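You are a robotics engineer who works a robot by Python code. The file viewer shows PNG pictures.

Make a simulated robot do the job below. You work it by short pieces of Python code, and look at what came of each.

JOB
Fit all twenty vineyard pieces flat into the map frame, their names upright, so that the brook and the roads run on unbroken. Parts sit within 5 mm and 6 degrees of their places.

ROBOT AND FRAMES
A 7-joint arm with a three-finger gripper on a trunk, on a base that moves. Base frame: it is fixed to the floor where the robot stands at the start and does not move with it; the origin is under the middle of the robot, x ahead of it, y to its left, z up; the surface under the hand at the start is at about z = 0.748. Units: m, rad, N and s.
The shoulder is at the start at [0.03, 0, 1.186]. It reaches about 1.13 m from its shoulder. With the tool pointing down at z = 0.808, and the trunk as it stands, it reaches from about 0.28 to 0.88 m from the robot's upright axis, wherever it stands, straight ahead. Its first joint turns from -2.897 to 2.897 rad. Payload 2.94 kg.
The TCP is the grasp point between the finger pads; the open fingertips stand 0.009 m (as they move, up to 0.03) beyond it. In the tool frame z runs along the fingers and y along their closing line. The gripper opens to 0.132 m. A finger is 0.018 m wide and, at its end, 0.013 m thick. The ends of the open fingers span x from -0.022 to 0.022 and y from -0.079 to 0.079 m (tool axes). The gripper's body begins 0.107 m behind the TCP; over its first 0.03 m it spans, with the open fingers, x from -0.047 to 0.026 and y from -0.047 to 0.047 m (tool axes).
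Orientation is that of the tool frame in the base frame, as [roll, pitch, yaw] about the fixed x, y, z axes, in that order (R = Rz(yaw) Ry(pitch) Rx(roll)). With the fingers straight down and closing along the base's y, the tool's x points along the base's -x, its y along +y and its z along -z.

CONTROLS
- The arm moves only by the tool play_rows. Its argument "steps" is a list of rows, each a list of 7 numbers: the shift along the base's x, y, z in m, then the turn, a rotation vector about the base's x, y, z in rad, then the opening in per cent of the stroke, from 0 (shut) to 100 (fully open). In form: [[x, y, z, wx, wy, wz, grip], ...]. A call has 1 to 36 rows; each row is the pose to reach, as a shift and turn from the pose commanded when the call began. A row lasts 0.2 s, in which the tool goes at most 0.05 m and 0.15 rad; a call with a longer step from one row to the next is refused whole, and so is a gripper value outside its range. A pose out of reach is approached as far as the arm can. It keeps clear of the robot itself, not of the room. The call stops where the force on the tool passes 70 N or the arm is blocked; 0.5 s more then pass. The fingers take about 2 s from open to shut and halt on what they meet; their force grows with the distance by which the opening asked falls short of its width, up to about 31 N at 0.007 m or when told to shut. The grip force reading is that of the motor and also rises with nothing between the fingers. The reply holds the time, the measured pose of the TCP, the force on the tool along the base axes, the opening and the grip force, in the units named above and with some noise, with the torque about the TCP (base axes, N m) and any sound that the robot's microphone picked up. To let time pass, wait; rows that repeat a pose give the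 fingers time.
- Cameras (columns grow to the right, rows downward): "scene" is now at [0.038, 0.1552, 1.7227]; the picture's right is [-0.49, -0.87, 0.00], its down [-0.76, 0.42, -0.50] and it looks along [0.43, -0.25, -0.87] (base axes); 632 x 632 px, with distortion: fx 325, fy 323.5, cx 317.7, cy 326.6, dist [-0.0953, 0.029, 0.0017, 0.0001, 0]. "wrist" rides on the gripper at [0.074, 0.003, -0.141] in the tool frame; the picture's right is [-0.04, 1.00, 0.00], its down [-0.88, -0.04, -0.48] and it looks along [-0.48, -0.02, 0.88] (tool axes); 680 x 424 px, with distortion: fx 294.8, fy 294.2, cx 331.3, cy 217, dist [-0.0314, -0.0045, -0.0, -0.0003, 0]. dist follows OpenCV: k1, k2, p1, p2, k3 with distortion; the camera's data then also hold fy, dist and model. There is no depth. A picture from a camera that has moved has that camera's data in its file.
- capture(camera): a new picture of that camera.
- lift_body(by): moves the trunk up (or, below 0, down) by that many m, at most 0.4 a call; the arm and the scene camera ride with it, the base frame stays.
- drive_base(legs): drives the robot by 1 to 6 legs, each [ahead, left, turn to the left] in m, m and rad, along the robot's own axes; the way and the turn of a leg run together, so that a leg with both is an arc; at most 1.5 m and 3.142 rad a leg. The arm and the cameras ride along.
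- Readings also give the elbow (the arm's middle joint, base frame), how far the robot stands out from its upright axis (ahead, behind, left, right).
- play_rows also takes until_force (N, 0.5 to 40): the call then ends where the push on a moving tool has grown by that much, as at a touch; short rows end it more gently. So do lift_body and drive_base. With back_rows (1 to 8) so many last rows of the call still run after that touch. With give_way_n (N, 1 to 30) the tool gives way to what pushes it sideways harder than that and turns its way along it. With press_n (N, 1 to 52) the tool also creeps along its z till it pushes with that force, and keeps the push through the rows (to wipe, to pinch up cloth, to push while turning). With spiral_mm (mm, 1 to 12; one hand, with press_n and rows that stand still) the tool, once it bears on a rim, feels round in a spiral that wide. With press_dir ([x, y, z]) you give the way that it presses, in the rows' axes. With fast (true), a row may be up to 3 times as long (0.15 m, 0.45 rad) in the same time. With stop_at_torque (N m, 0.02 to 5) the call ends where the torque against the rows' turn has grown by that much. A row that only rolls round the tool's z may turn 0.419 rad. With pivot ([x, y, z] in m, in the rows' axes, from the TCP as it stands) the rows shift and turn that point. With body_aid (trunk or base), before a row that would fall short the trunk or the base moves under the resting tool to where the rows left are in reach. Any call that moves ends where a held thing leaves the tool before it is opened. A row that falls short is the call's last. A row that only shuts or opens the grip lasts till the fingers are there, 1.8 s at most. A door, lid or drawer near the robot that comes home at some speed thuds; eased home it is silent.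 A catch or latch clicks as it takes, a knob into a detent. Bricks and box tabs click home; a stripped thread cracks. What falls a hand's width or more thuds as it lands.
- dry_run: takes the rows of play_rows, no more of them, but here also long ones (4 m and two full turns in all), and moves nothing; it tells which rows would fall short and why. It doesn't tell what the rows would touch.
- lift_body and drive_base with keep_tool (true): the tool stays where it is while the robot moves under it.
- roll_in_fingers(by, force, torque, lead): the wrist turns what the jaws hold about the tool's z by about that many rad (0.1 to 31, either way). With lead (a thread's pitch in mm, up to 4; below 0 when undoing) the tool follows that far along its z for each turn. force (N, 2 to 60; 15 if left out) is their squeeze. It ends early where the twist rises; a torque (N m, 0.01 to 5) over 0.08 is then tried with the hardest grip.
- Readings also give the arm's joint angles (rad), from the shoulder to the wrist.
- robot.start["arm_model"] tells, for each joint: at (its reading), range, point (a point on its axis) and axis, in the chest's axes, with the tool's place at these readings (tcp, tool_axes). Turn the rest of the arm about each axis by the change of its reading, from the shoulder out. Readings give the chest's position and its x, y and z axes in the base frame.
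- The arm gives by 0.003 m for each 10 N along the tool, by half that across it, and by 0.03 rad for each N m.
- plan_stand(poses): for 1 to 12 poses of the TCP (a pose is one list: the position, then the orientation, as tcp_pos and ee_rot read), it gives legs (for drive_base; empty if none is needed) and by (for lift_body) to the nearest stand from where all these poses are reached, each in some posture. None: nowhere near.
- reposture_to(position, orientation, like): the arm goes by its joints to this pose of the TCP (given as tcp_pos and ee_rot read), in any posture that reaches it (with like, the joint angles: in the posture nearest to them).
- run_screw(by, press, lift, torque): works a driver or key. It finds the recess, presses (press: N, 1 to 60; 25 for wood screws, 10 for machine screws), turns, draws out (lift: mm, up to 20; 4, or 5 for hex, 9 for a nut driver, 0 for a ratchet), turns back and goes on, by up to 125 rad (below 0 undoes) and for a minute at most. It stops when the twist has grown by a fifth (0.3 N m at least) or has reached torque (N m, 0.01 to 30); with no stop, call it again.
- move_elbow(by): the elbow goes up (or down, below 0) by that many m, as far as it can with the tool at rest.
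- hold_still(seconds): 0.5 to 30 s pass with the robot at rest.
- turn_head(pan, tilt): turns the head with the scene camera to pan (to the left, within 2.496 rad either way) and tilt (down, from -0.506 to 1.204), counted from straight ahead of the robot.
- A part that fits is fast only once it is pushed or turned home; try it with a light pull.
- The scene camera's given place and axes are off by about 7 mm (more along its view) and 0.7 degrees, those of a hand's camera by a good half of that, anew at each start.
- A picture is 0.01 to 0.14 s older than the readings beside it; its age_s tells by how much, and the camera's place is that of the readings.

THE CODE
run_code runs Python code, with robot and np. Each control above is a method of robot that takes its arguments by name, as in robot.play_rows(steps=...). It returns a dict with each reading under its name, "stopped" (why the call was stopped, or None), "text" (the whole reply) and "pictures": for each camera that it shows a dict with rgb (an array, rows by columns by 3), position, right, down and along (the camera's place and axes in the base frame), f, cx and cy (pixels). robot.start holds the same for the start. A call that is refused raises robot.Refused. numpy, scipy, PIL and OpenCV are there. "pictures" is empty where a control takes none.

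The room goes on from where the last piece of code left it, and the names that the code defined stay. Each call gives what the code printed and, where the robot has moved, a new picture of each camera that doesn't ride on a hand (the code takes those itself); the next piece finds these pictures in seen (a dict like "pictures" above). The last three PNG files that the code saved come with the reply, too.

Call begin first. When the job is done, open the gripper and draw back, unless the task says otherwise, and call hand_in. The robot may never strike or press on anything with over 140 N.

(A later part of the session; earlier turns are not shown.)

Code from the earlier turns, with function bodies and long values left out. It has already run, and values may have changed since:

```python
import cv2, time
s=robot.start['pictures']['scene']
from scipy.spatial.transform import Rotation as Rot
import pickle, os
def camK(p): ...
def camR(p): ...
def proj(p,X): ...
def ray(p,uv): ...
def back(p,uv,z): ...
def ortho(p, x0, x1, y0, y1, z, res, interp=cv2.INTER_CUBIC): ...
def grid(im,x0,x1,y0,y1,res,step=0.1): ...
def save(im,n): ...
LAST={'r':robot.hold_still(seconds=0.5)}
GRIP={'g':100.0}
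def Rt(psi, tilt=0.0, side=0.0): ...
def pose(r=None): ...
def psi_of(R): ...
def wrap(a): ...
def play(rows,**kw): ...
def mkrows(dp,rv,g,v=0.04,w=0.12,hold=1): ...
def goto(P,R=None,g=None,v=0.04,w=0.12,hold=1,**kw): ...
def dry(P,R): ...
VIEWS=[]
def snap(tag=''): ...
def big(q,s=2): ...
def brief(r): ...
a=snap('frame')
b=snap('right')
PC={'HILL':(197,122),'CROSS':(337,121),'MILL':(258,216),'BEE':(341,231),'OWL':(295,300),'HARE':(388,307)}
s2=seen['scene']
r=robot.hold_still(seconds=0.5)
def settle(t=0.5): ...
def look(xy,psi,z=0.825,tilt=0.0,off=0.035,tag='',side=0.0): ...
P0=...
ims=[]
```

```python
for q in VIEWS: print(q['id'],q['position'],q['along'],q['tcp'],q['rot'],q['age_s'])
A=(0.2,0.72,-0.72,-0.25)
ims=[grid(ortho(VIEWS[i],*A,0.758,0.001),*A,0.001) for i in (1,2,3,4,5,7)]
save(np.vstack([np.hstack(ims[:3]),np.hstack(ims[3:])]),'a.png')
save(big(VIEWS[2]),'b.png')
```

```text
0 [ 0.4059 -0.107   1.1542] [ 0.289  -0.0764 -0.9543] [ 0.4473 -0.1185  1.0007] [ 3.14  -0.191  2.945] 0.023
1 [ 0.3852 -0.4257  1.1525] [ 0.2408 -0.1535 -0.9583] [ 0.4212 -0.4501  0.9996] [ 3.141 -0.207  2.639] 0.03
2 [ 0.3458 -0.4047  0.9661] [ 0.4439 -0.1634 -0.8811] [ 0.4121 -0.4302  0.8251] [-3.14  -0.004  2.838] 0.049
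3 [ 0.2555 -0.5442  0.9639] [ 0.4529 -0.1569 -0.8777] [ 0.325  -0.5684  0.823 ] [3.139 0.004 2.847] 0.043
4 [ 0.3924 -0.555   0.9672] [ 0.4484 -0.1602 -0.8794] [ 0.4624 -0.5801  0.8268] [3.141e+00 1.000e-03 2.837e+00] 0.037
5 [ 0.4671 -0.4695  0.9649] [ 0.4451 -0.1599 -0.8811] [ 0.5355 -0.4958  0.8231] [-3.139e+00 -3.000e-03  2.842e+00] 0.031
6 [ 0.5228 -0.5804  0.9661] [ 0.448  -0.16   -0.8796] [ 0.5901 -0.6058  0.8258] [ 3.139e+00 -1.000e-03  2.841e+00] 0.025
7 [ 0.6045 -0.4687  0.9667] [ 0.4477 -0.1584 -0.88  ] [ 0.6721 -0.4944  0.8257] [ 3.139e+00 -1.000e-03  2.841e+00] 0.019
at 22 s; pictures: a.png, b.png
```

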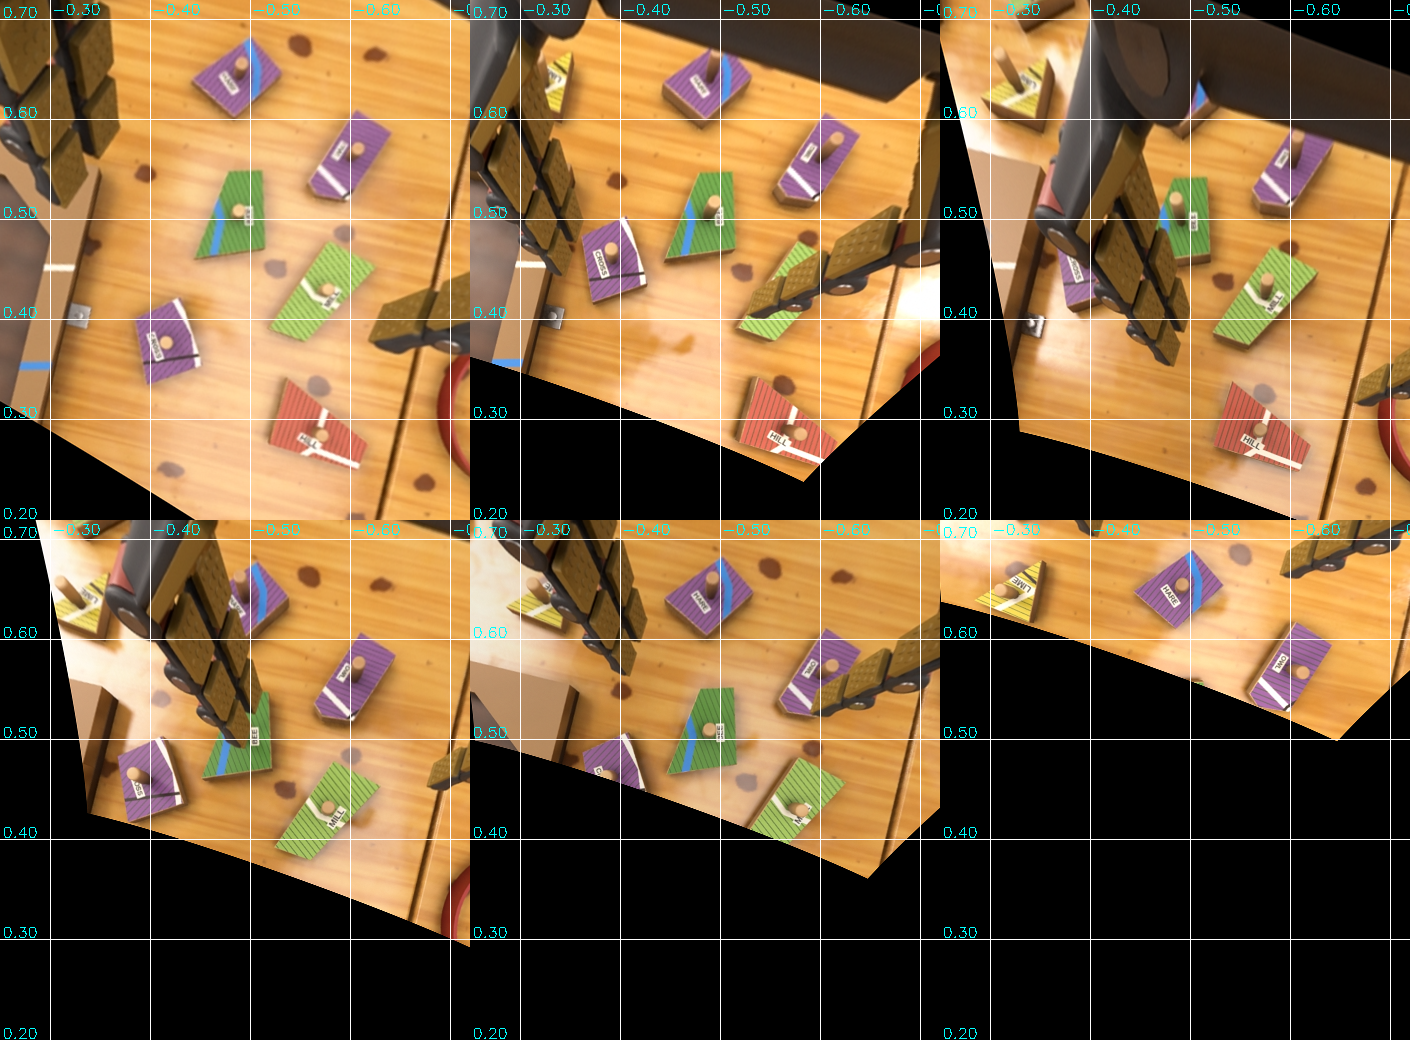

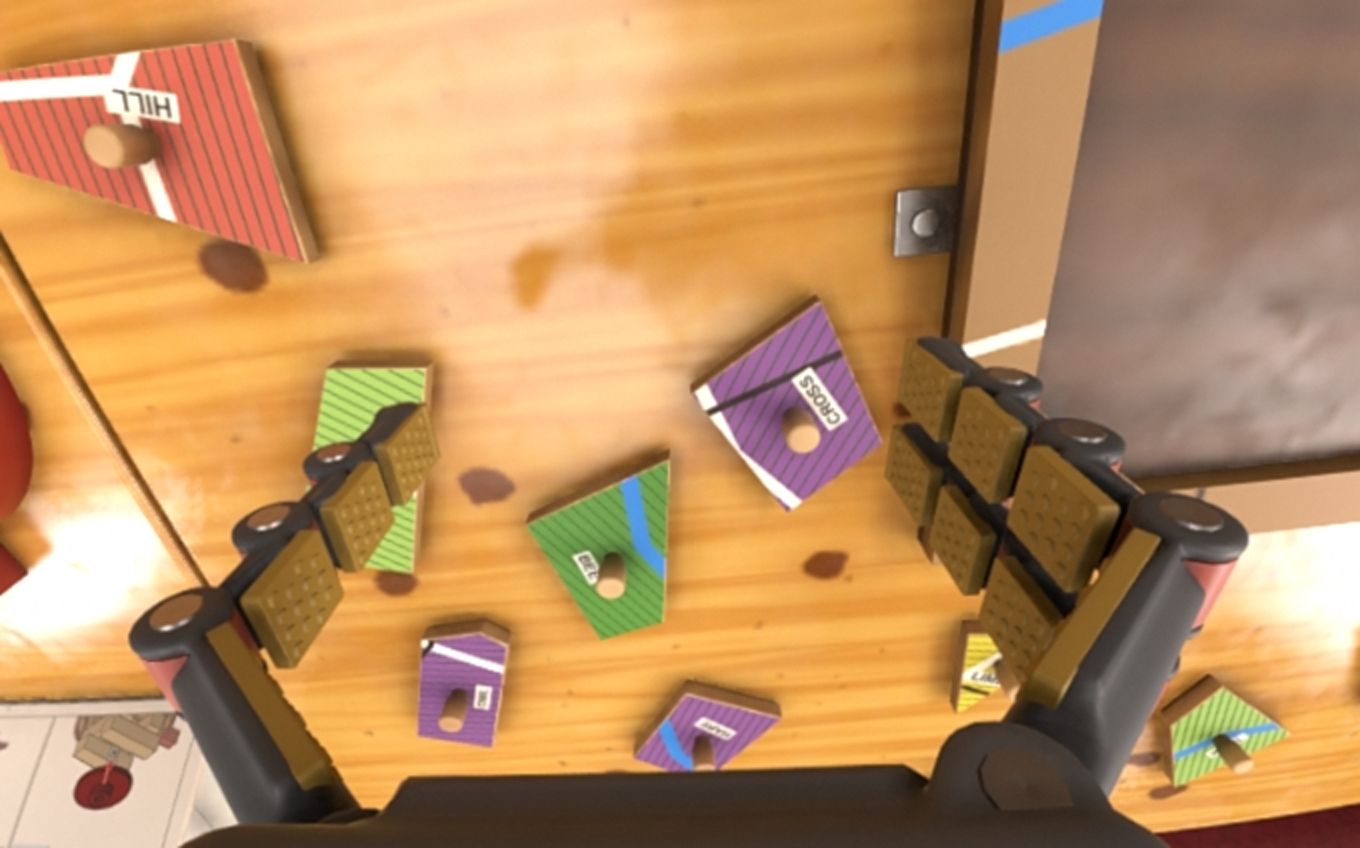

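```python
P0['CROSS']=(0.46,-0.387)
P0.update({'LIME':(0.643,-0.322),'PLUM':(0.76,-0.332),'A':(0.765,-0.19),'B':(0.765,-0.07),'C':(0.73,0.05),'D':(0.72,0.21),'E':(0.745,0.31),'F':(0.61,0.34),'G':(0.577,0.195),'H':(0.48,0.35),'I':(0.415,0.21)})
ims=[]
for k in ['CROSS','LIME','PLUM','A','B','C','D','E','F','G','H','I']:
    az=np.arctan2(P0[k][1],P0[k][0])
    q=look(P0[k],az*0.5,z=0.83,tag=k); ims.append(q['rgb'])
save(np.vstack([np.hstack(ims[i:i+2]) for i in (0,2,4)]),'a.png')
save(np.vstack([np.hstack(ims[i:i+2]) for i in (6,8,10)]),'b.png')
```

```text
8 CROSS [-0.3 -0.7 -0.9] [0.6, 0.3, -0.2] [0.714, 0.602, 0.539, 1.426, -0.002, 0.567, -0.367]
9 LIME [ 0.2 -0.6 -0.6] [0.2, 0.9, 0.7] [0.473, 0.859, 0.389, 1.098, -0.003, 0.782, -0.236]
10 PLUM [-1.5 -0.2  1.6] [-0.1, 0.8, 0.0] [0.421, 1.262, 0.136, 0.632, 0.005, 1.11, -0.223]
11 A [ 1.3  1.4 -0.3] [0.3, -0.1, 0.9] [0.244, 1.075, 0.262, 0.84, -0.007, 0.956, -0.115]
12 B [ 0.6 -1.4 -0.5] [0.0, 0.1, -0.2] [0.096, 0.997, 0.311, 0.927, 0.007, 0.897, -0.054]
13 C [0.7 1.8 1. ] [-0.5, 0.2, 0.1] [-0.073, 0.892, 0.375, 1.047, -0.003, 0.824, 0.042]
14 D [ 0.1 -0.6 -2. ] [0.2, -0.2, 1.1] [-0.286, 0.937, 0.353, 0.991, 0.002, 0.85, 0.141]
15 E [1.6 1.6 1. ] [0.3, 1.1, 0.6] [-0.4, 1.143, 0.218, 0.75, 0.002, 1.021, 0.202]
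16 F [-2.1 -0.7  0.1] [0.0, -0.4, 0.0] [-0.515, 0.806, 0.442, 1.152, 0.005, 0.731, 0.258]
17 G [-0.4 -2.7  2.3] [-0.2, -0.3, -0.2] [-0.33, 0.604, 0.564, 1.4, -0.007, 0.569, 0.169]
18 H [ 1.5  2.4 -2. ] [0.3, 0.4, -0.3] [-0.642, 0.59, 0.581, 1.419, 0.002, 0.548, 0.326]
19 I [-0.7 -1.1 -0.9] [0.7, 0.5, -0.6] [-0.478, 0.346, 0.721, 1.738, 0.003, 0.339, 0.241]
at 51 s; pictures: scene, a.png, b.png
```

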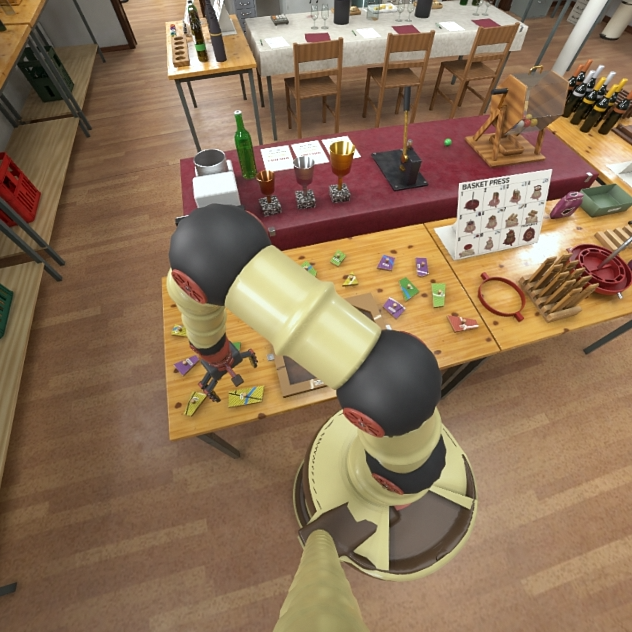

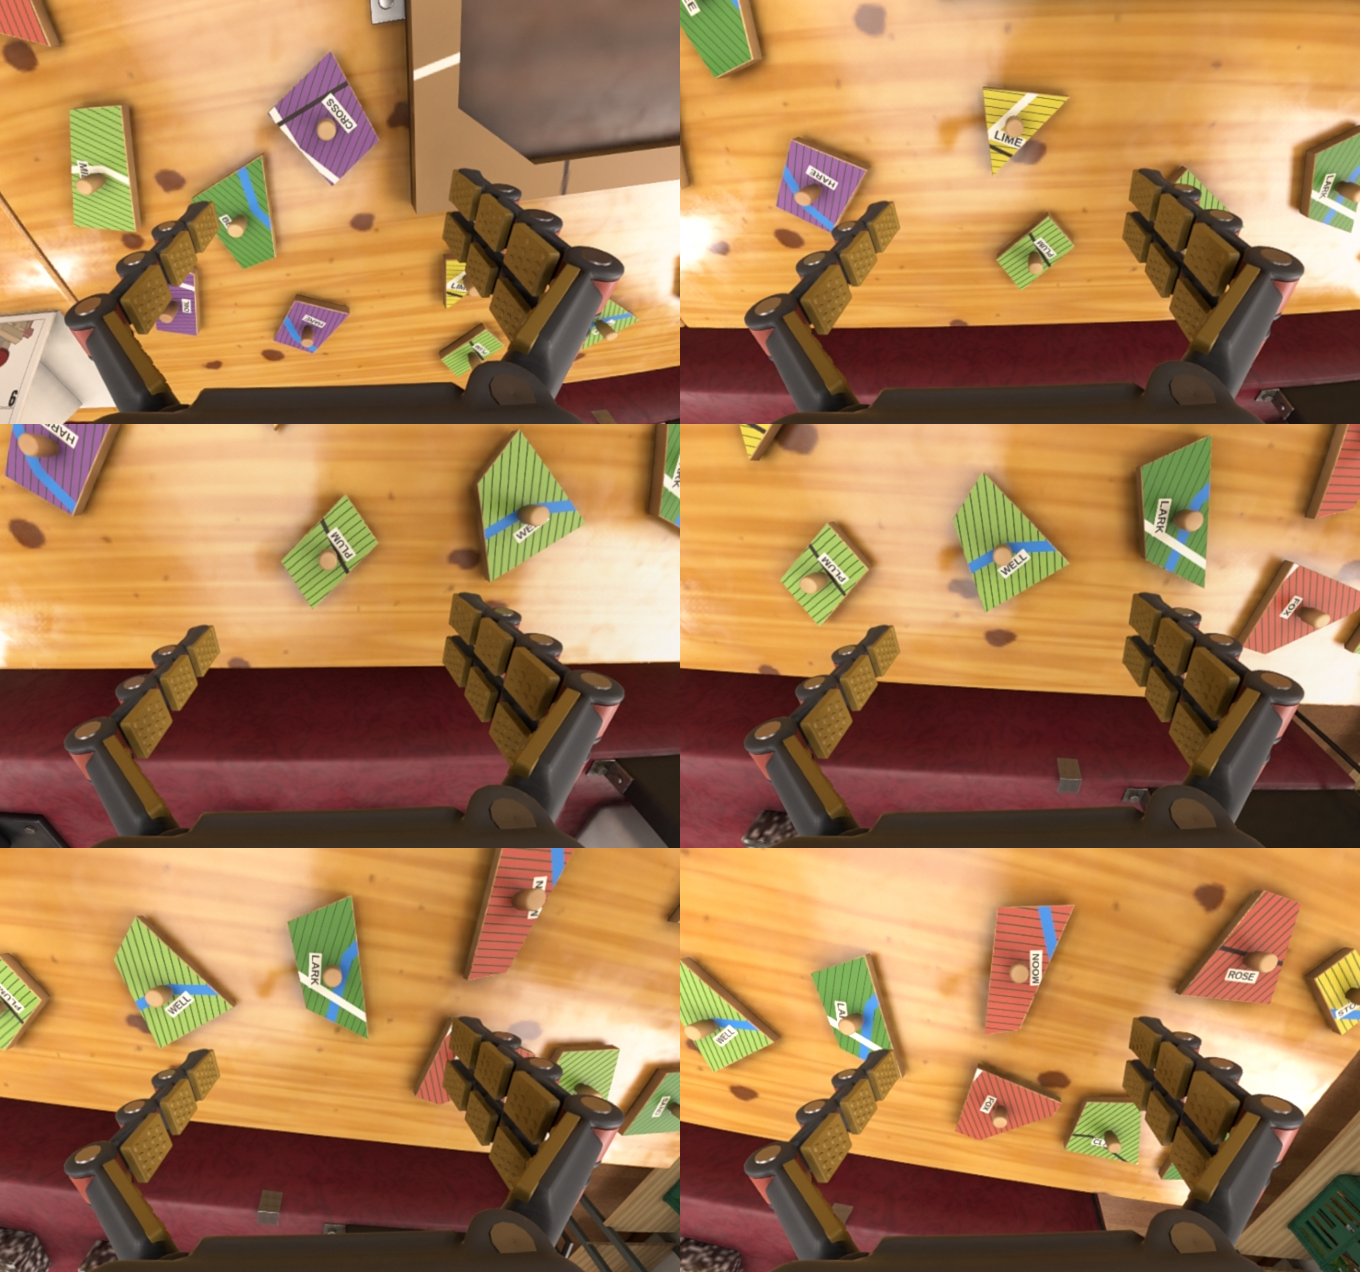

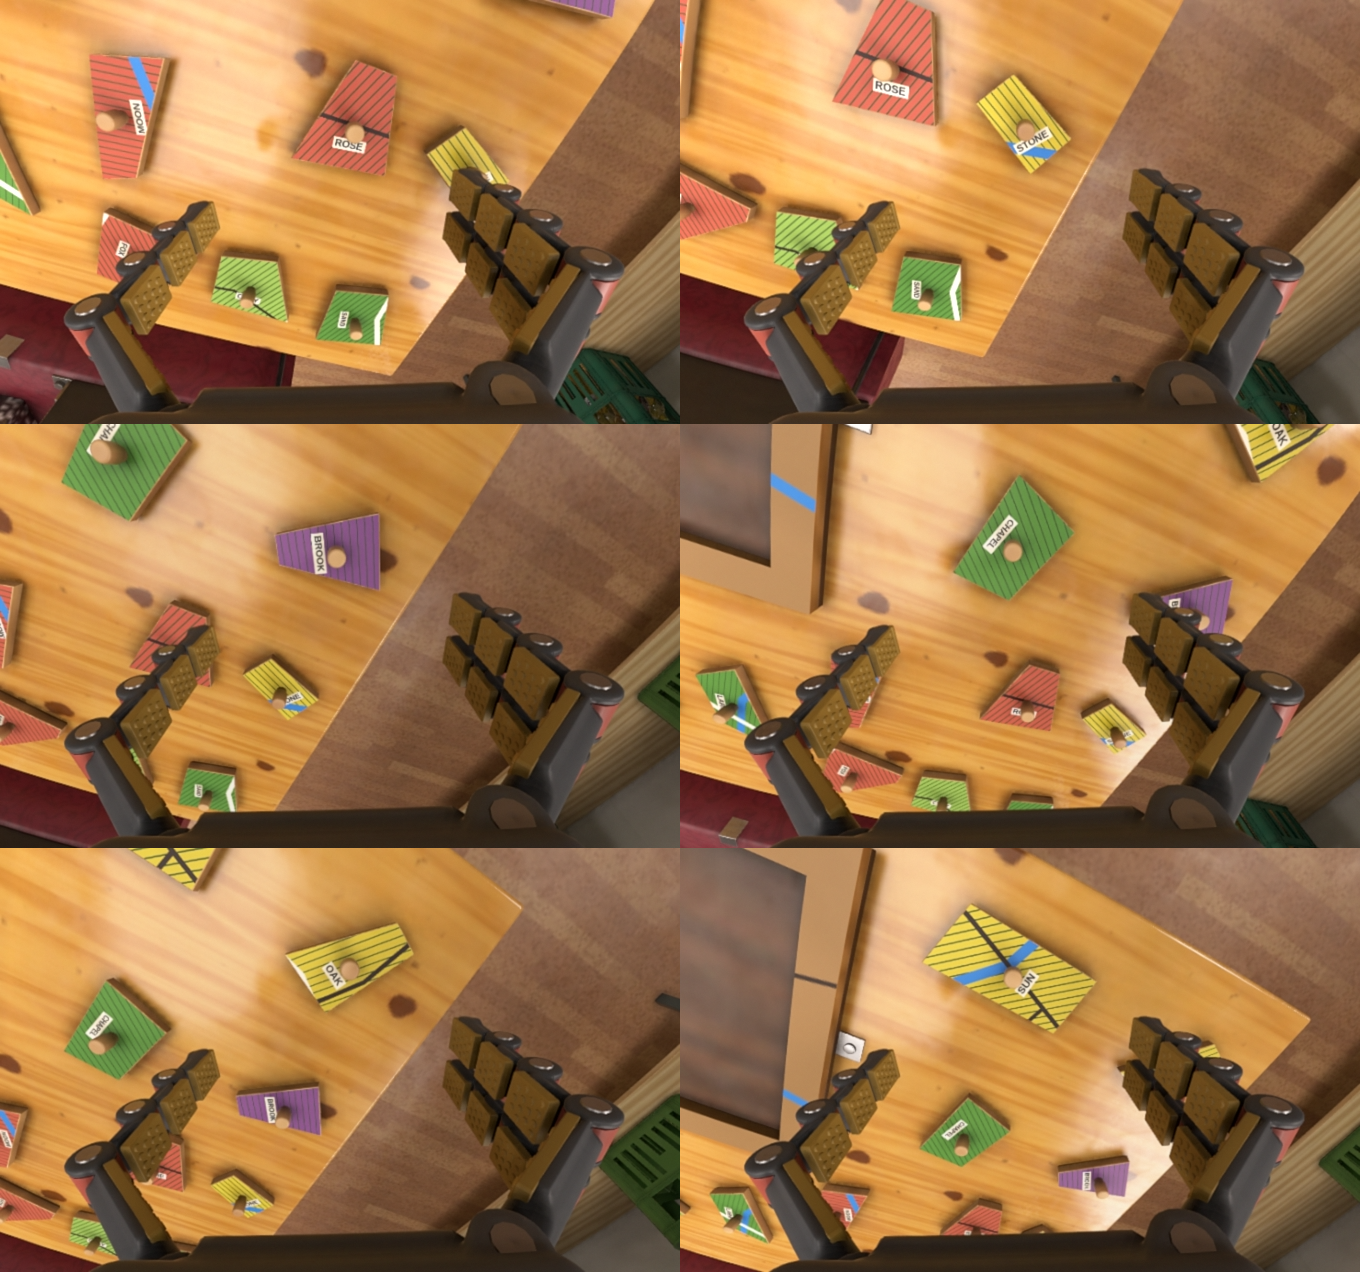

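```python
for a_,b_ in zip('ABCDEFGHI',['WELL','LARK','MOON','ROSE','STONE','BROOK','CHAPEL','OAK','SUN']):
    P0[b_]=P0.pop(a_)
P0.update({'FOX':(0.85,0.04),'CLAY':(0.885,0.135),'SAND':(0.92,0.24)})
print('lid base',back(seen['scene'],[[187,243],[248,230]],0.75), back(s,[[187,243],[248,230]],0.75))
ims=[]
for xy,psi,z,tilt in [((0.40,0.04),0.0,0.83,0),((0.58,0.0),0.0,0.83,0),((0.55,-0.12),-0.2,0.85,0.2),((0.52,-0.26),-0.2,0.83,0),((0.34,-0.25),-0.4,0.83,0),((0.38,-0.1),-0.2,0.85,0.0)]:
    q=look(xy,psi,z=z,tilt=tilt,tag='frame'); ims.append(q['rgb'])
save(np.vstack([np.hstack(ims[i:i+2]) for i in (0,2,4)]),'a.png')
```

```text
lid base [[ 1.15173739  0.15842989  0.75      ]
 [ 1.09252322 -0.09520064  0.75      ]] [[ 1.14317431  0.15622622  0.75      ]
 [ 1.08361179 -0.09533086  0.75      ]]
20 frame [ 0.4 -0.3  0.7] [0.5, 0.2, 0.0] [-0.096, 0.237, 0.782, 1.887, -0.002, 0.23, 0.105]
21 frame [-0.6  0.3 -0.2] [0.2, 0.2, 0.4] [0.003, 0.539, 0.614, 1.47, 0.009, 0.508, -0.014]
22 frame [ 1.3 -0.4  0.7] [-0.2, 0.5, -0.1] [0.225, 0.604, 0.539, 1.396, -0.007, 0.796, -0.017]
23 frame [-1.7 -1.6  0. ] [-0.3, 0.0, -0.7] [0.476, 0.552, 0.607, 1.45, 0.009, 0.532, -0.281]
24 frame [-0.1  2.2 -0.7] [-0.4, 0.3, 0.7] [0.653, 0.272, 0.773, 1.822, 0.0, 0.265, -0.255]
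25 frame [-0.1 -0.1 -0.6] [1.2, 1.4, -0.2] [0.271, 0.183, 0.78, 1.915, -0.024, 0.264, -0.045]
at 66 s; pictures: scene, a.png
```

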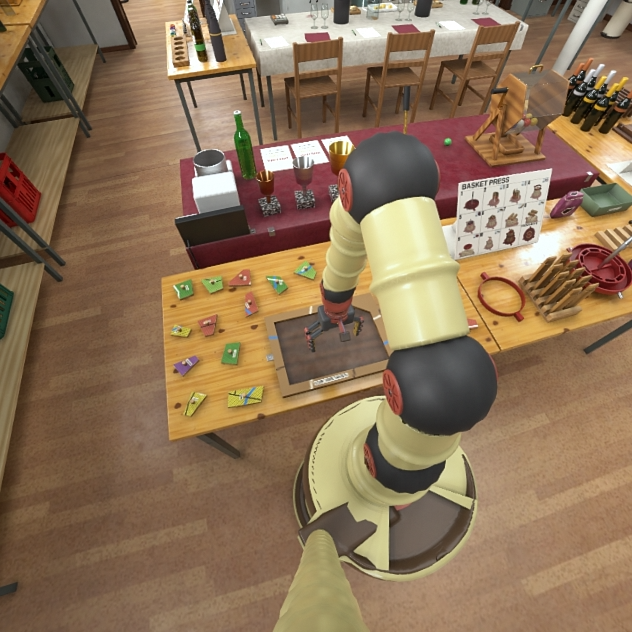

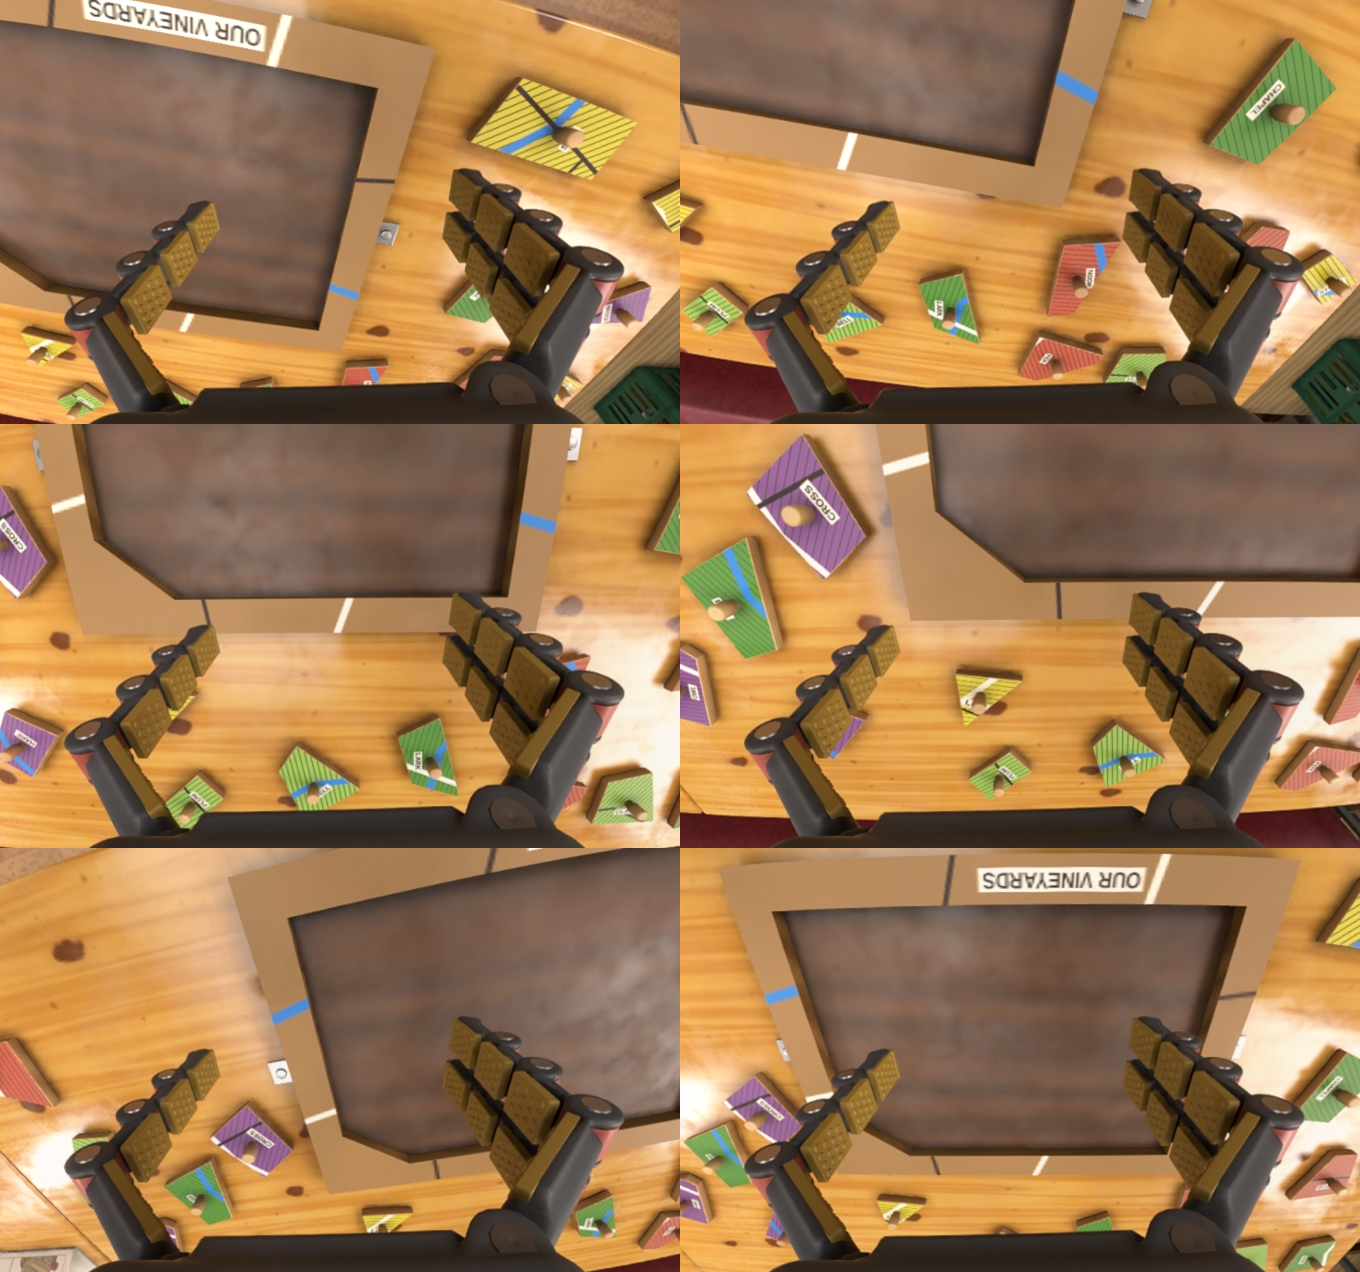

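```python
def cur_psi():
    # continuous yaw consistent with joint 7
    p,R=pose(); q=LAST['r']['joint angles']; hd=LAST['r']['robot x, y, heading'][2]
    ref=hd-q[0]-q[6]
    return ref+wrap(psi_of(R)-ref)
def gopsi(P,psi,tilt=0.0,side=0.0,g=None,v=0.04,w=0.13,hold=2):
    p0,R0=pose(); ps0=cur_psi(); P=np.array(P,float)
    n=int(max(1,np.ceil(abs(psi-ps0)/2.6),np.ceil(np.linalg.norm(P-p0)/1.2)))
    for i in range(1,n+1):
        f=i/n
        r=goto(p0+(P-p0)*f,Rt(ps0+(psi-ps0)*f,tilt*f,side*f),g=g,v=v,w=w,hold=hold if i==n else 0)
    return r
def look(xy,psi,z=0.825,tilt=0.0,off=0.035,tag='',side=0.0):
    P=np.array([xy[0]+off*np.cos(psi),xy[1]+off*np.sin(psi),z])
    gopsi(P,psi,tilt,side); r=settle()
    e=np.array(r['tcp_pos'])-P
    q=snap(tag); print(q['id'],tag,np.round(e*1000,1),r['force'],r['joint angles'])
    return q
ims=[]
for xy,psi,z,tilt in [((0.46,-0.1),-1.6,0.88,0.1),((0.5,-0.3),-1.8,0.85,0),((0.6,-0.35),-2.8,0.85,0),((0.65,-0.1),-2.7,0.86,0),((0.5,-0.1),-2.7,0.88,0.15),((0.55,0.1),-1.5,0.85,0.0),
                      ((0.5,0.0),1.4,0.86,0.0),((0.55,0.2),1.7,0.85,0.0),((0.55,0.22),2.9,0.85,0),((0.75,0.2),2.9,0.84,0),((0.85,0.04),2.7,0.83,0),((0.875,0.135),2.9,0.83,0)]:
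    q=look(xy,psi,z=z,tilt=tilt,tag='cal'); ims.append(q['rgb'])
save(np.vstack([np.hstack(ims[i:i+2]) for i in (0,2,4)]),'a.png')
save(np.vstack([np.hstack(ims[i:i+2]) for i in (6,8,10)]),'b.png')
```

```text
26 cal [-0.1 -0.8  1.1] [-0.1, -0.4, 0.6] [0.358, 0.248, 0.665, 1.833, 0.209, 0.438, 1.047]
27 cal [0.9 0.3 0. ] [-0.8, -0.3, -0.3] [0.628, 0.499, 0.583, 1.539, 0.014, 0.513, 1.159]
28 cal [ 0.1 -0.3  0.2] [-0.7, 0.3, 0.0] [0.593, 0.658, 0.496, 1.332, -0.007, 0.653, 2.21]
29 cal [0.6 2.2 0.3] [0.6, -0.1, -0.7] [0.192, 0.532, 0.559, 1.471, 0.002, 0.572, 2.51]
30 cal [-0.7 -3.2 -0.9] [-1.0, 0.9, -0.2] [0.323, 0.147, 0.775, 1.861, 0.374, 0.271, 2.025]
31 cal [1.4 1.1 1. ] [-0.3, -0.6, -0.5] [-0.126, 0.386, 0.684, 1.607, 0.009, 0.463, 1.616]
32 cal [2.3 0.6 0.9] [-1.0, -0.1, 0.2] [-0.066, 0.278, 0.733, 1.719, 0.016, 0.415, -1.347]
33 cal [-1.4 -0.3  0. ] [-0.4, 0.4, -0.6] [-0.429, 0.449, 0.66, 1.508, -0.009, 0.515, -1.262]
34 cal [ 0.7  0.8 -0.2] [-0.4, -0.2, -1.7] [-0.438, 0.4, 0.688, 1.569, 0.002, 0.483, -2.463]
35 cal [-0.5  0.6 -1.7] [-1.3, -0.2, -0.3] [-0.293, 0.808, 0.466, 1.08, 0.002, 0.782, -2.609]
36 cal [ 0.4 -2.2  1.5] [1.1, -0.7, -0.8] [-0.066, 1.051, 0.319, 0.813, 0.002, 0.951, -2.637]
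37 cal [1.  2.7 0.5] [0.3, -0.7, 0.0] [-0.178, 1.19, 0.225, 0.665, -0.003, 1.052, -2.716]
at 105 s; pictures: scene, a.png, b.png
```

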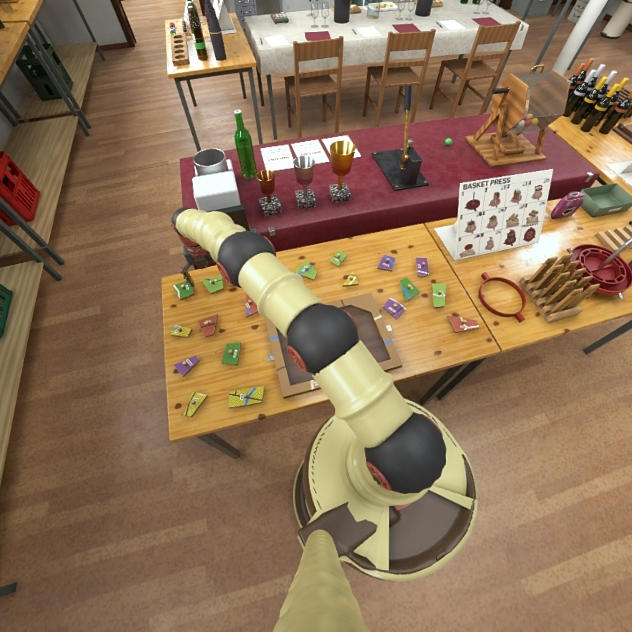

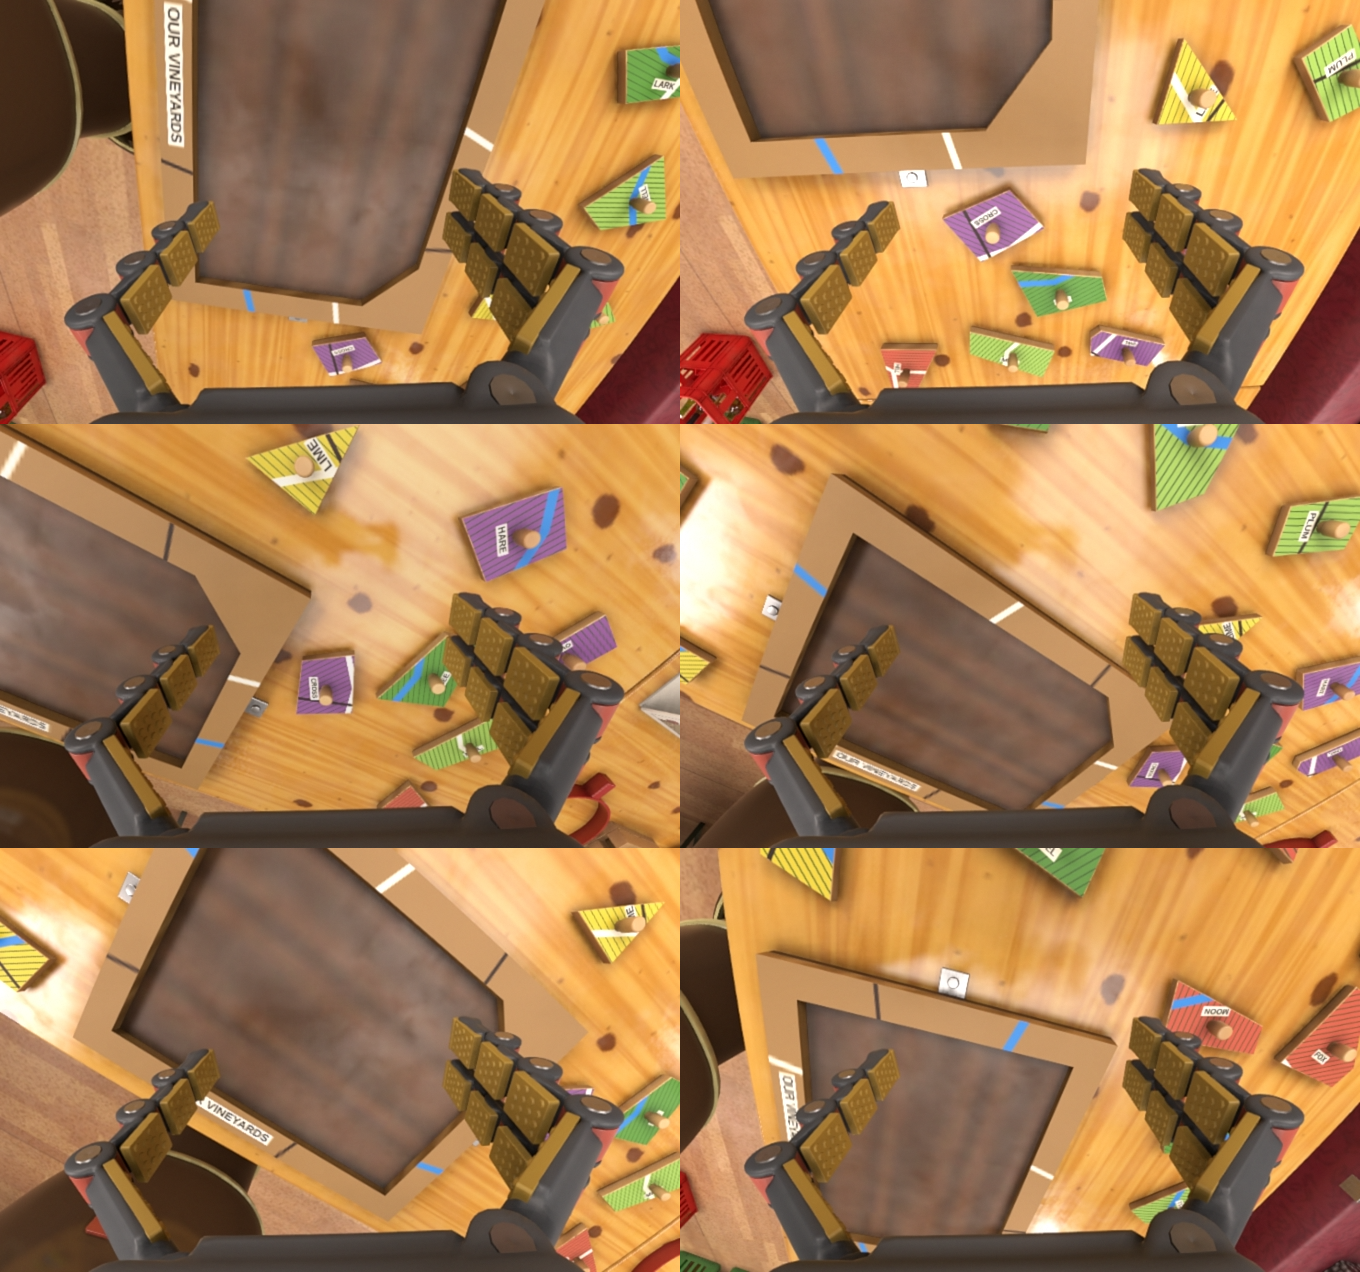

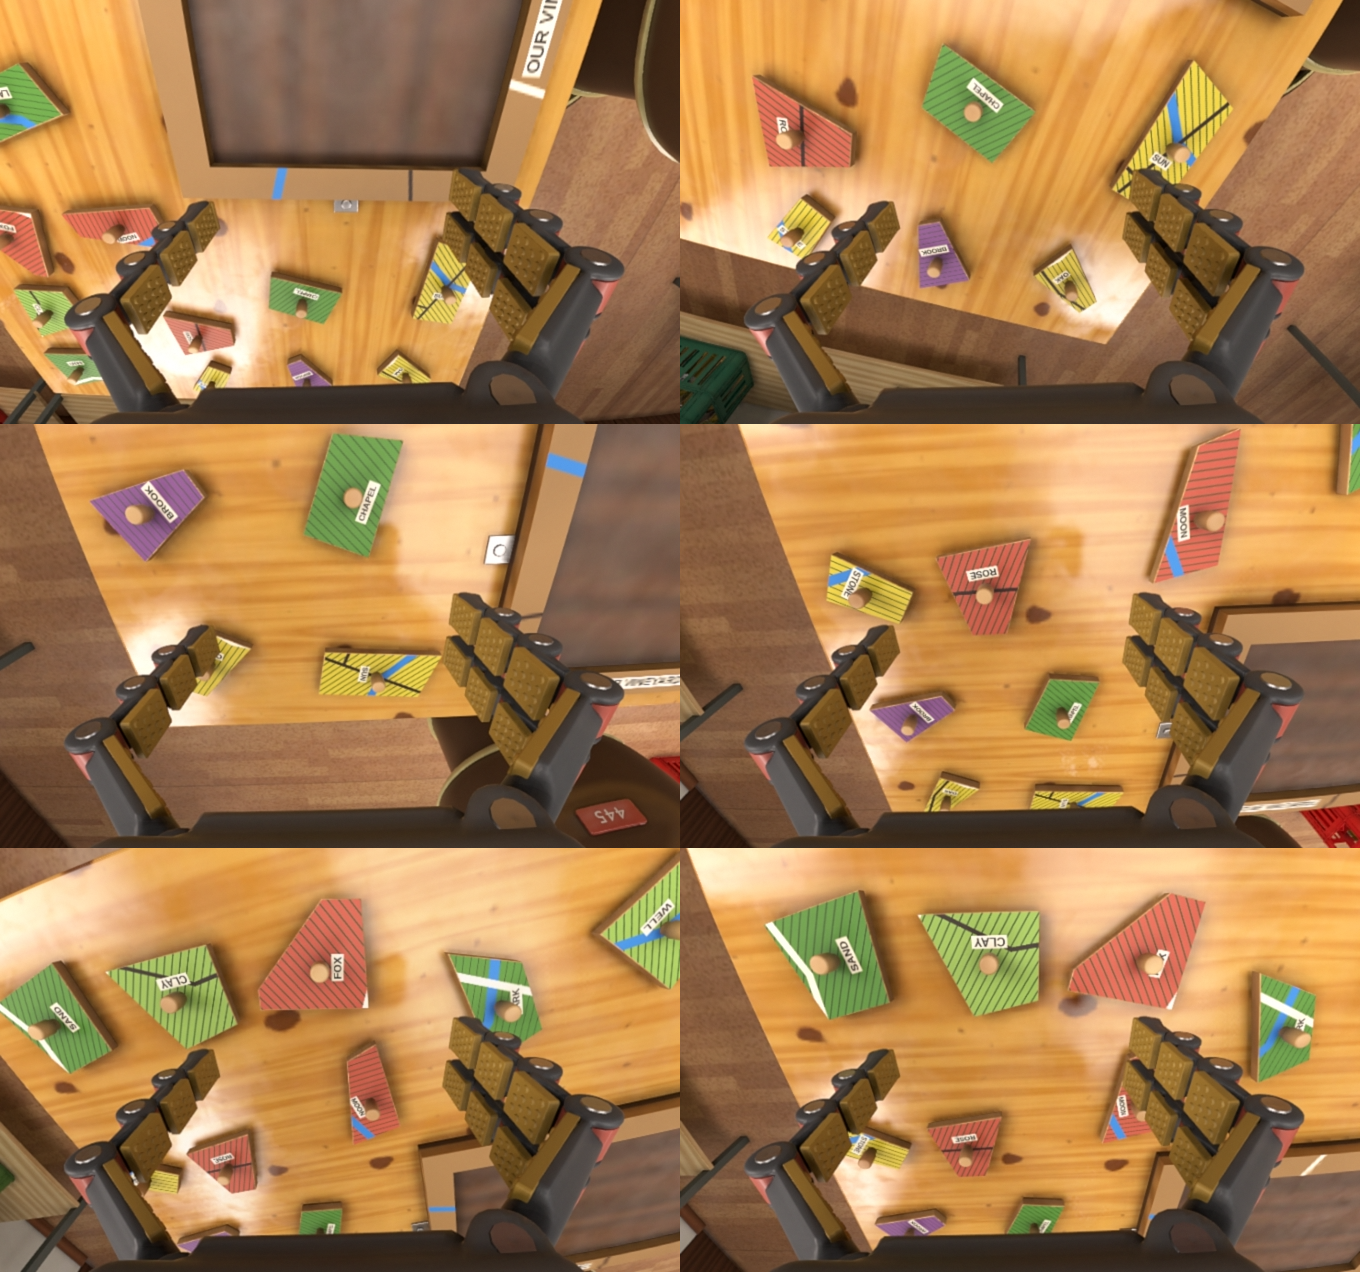

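```python
q=look((0.875,0.22),3.0,z=0.83,tag='SAND')
q=look((0.83,0.2),1.9,z=0.83,tag='SAND')
q=look((0.80,0.12),0.0,z=0.85,tilt=0.0,tag='far')
q=look((0.55,-0.1),-0.2,z=0.9,tilt=0.3,tag='frame')
def center_ortho(q,c,h,z,res):
    return ortho(q,c[0]-h,c[0]+h,c[1]-h,c[1]+h,z,res)
ims=[center_ortho(VIEWS[i],P0[k],0.07,0.76,0.0002)[:700,:700] for i,k in [(8,'CROSS'),(19,'SUN'),(12,'LARK'),(14,'ROSE')]]
save(np.vstack([np.hstack(ims[:2]),np.hstack(ims[2:])]),'a.png')
st=np.array([v['rgb'] for v in VIEWS],np.float32)
sd=st.std(0).mean(-1)
save(np.clip(sd*6,0,255).astype(np.uint8),'b.png')
```

```text
38 SAND [-0.1 -0.8  0.7] [-0.2, -0.7, -0.2] [-0.269, 1.276, 0.164, 0.579, 0.002, 1.11, -2.73]
39 SAND [-0.6 -0.4 -1. ] [-0.6, -0.6, 0.4] [-0.284, 1.176, 0.232, 0.688, 0.005, 1.033, -1.621]
40 far [-0.5  0.6 -1.8] [-0.2, -0.2, -0.7] [-0.148, 1.124, 0.241, 0.731, -0.002, 1.042, 0.148]
41 frame [ 0.6 -0.5 -0.1] [0.2, 0.4, 0.2] [0.194, 0.578, 0.504, 1.358, 0.003, 0.991, 0.002]
at 118 s; pictures: scene, a.png, b.png
```

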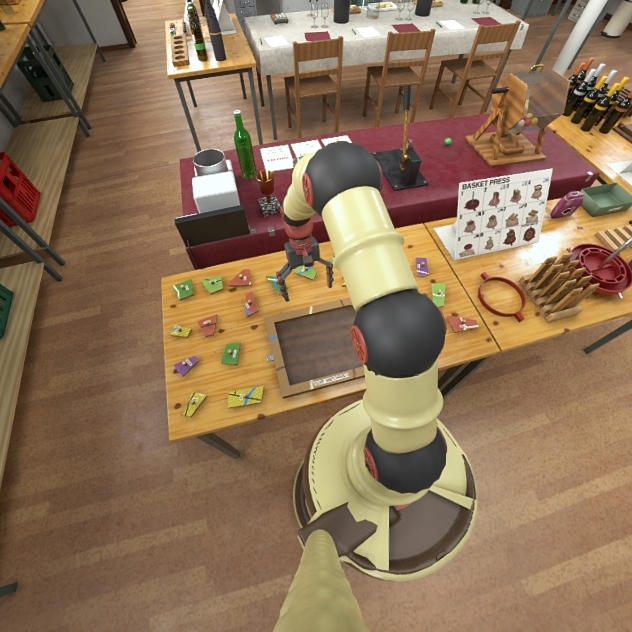

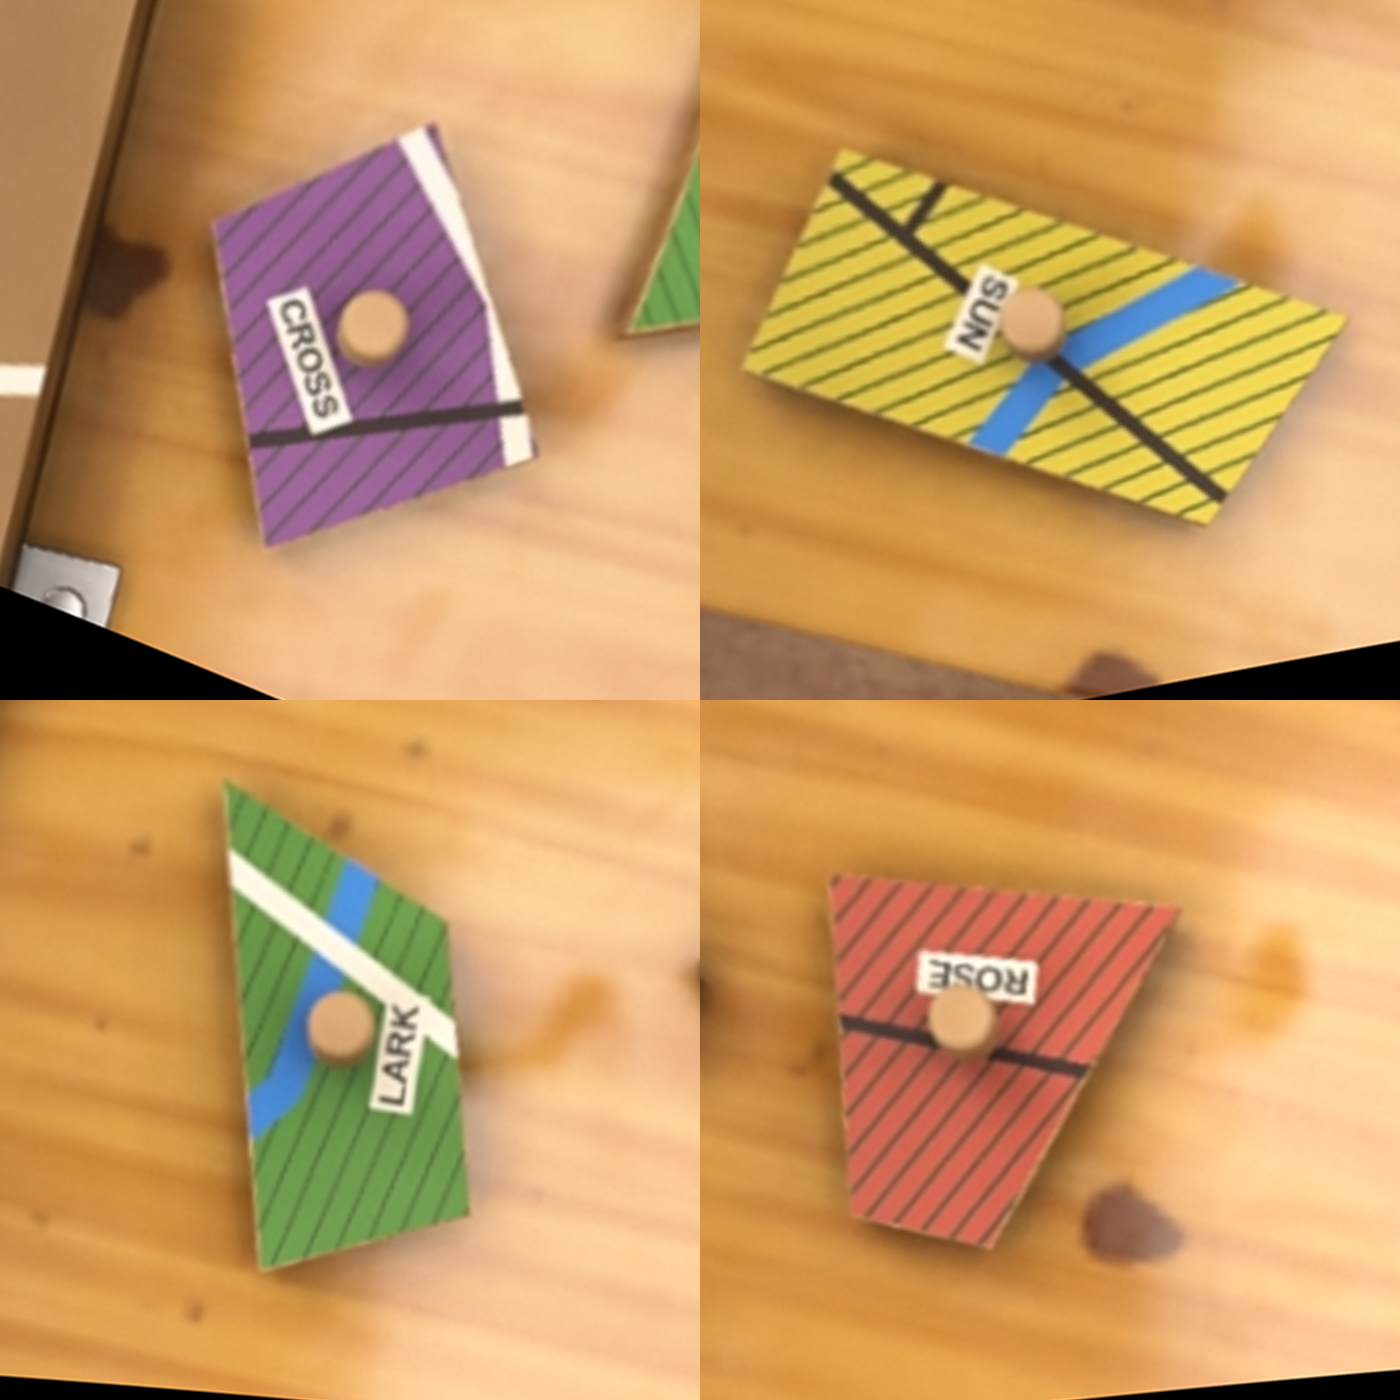

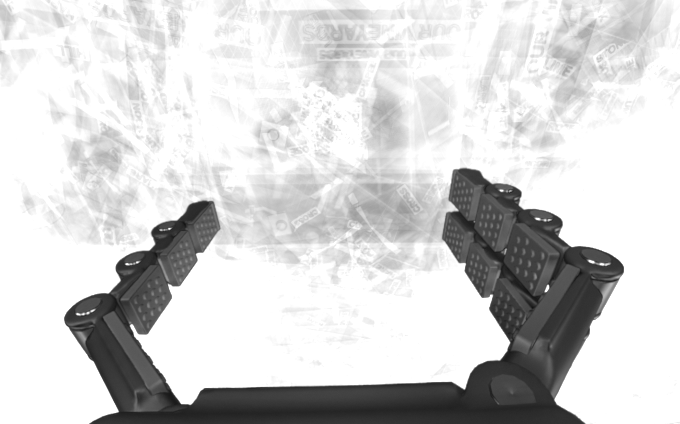

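```python
GM=(sd<24).astype(np.uint8)
GM=cv2.morphologyEx(GM,cv2.MORPH_OPEN,np.ones((3,3),np.uint8))
n,lab,stt,_=cv2.connectedComponentsWithStats(GM); GM=(lab==lab[415,340]).astype(np.uint8)
GM=cv2.dilate(cv2.morphologyEx(GM,cv2.MORPH_CLOSE,np.ones((9,9),np.uint8)),np.ones((9,9),np.uint8))
REF={'CROSS':8,'HILL':3,'MILL':4,'BEE':5,'OWL':6,'HARE':7,'LIME':9,'PLUM':10,'WELL':11,'LARK':12,'MOON':13,'ROSE':14,'STONE':15,'BROOK':16,'CHAPEL':17,'OAK':18,'SUN':19,'FOX':36,'CLAY':37,'SAND':38}
NAMES=list(REF)
ZT=0.760
def o2w(uv,c,h,res): 
    uv=np.asarray(uv,float); return np.stack([c[0]+h-uv[...,1]*res,c[1]+h-uv[...,0]*res],-1)
def w2o(X,c,h,res):
    X=np.asarray(X,float); return np.stack([(c[1]+h-X[...,1])/res,(c[0]+h-X[...,0])/res],-1)
def cort(q,c,h,z,res,img=None,interp=cv2.INTER_CUBIC):
    n=int(round(2*h/res)); U,V=np.meshgrid(np.arange(n),np.arange(n))
    W=o2w(np.stack([U,V],-1),c,h,res)
    uv=proj(q,np.concatenate([W,np.full(W.shape[:2]+(1,),z)],-1)).astype(np.float32)
    return cv2.remap(q['rgb'] if img is None else img,uv[...,0],uv[...,1],interp)
def segpiece(im):
    hsv=cv2.cvtColor(im,cv2.COLOR_RGB2HSV_FULL).astype(float); H=hsv[...,0]*360/256; S=hsv[...,1]/255; V=hsv[...,2]/255
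    m=((H>46)&(H<345)&(S>0.25))|(((H<14)|(H>=345))&(S>0.35)&(V>0.6))|((S<0.13)&(V>0.9))
    m=cv2.morphologyEx(m.astype(np.uint8),cv2.MORPH_OPEN,np.ones((3,3),np.uint8))
    m=cv2.morphologyEx(m,cv2.MORPH_CLOSE,np.ones((15,15),np.uint8))
    n,lab,st_,cen=cv2.connectedComponentsWithStats(m)
    c=np.array(im.shape[:2])/2
    i=max(range(1,n),key=lambda i:st_[i,4]/(1+(np.linalg.norm(cen[i]-c)/40)**2))
    pts=np.argwhere(lab==i)[:,::-1].astype(np.int32)
    hull=cv2.convexHull(pts)
    return cv2.approxPolyDP(hull,6,True)[:,0,:].astype(float)
POLY={}; ims=[]
for k in NAMES:
    im=cort(VIEWS[REF[k]],P0[k],0.07,ZT,0.0004)
    pl=segpiece(im); POLY[k]=o2w(pl,P0[k],0.07,0.0004)
    im=im.copy()
    for j,pt in enumerate(pl):
        cv2.circle(im,tuple(int(v) for v in pt),4,(0,0,255),1); cv2.putText(im,str(j),(int(pt[0])+5,int(pt[1])),0,0.5,(0,0,0),1)
    cv2.putText(im,k,(5,18),0,0.6,(0,0,0),2); ims.append(im)
save(np.vstack([np.hstack(ims[i:i+4]) for i in (0,4,8)]),'a.png')
save(np.vstack([np.hstack(ims[i:i+4]) for i in (12,16)]),'b.png')
save(GM*255,'c.png')
```

```text
at 118 s; pictures: a.png, b.png, c.png
```

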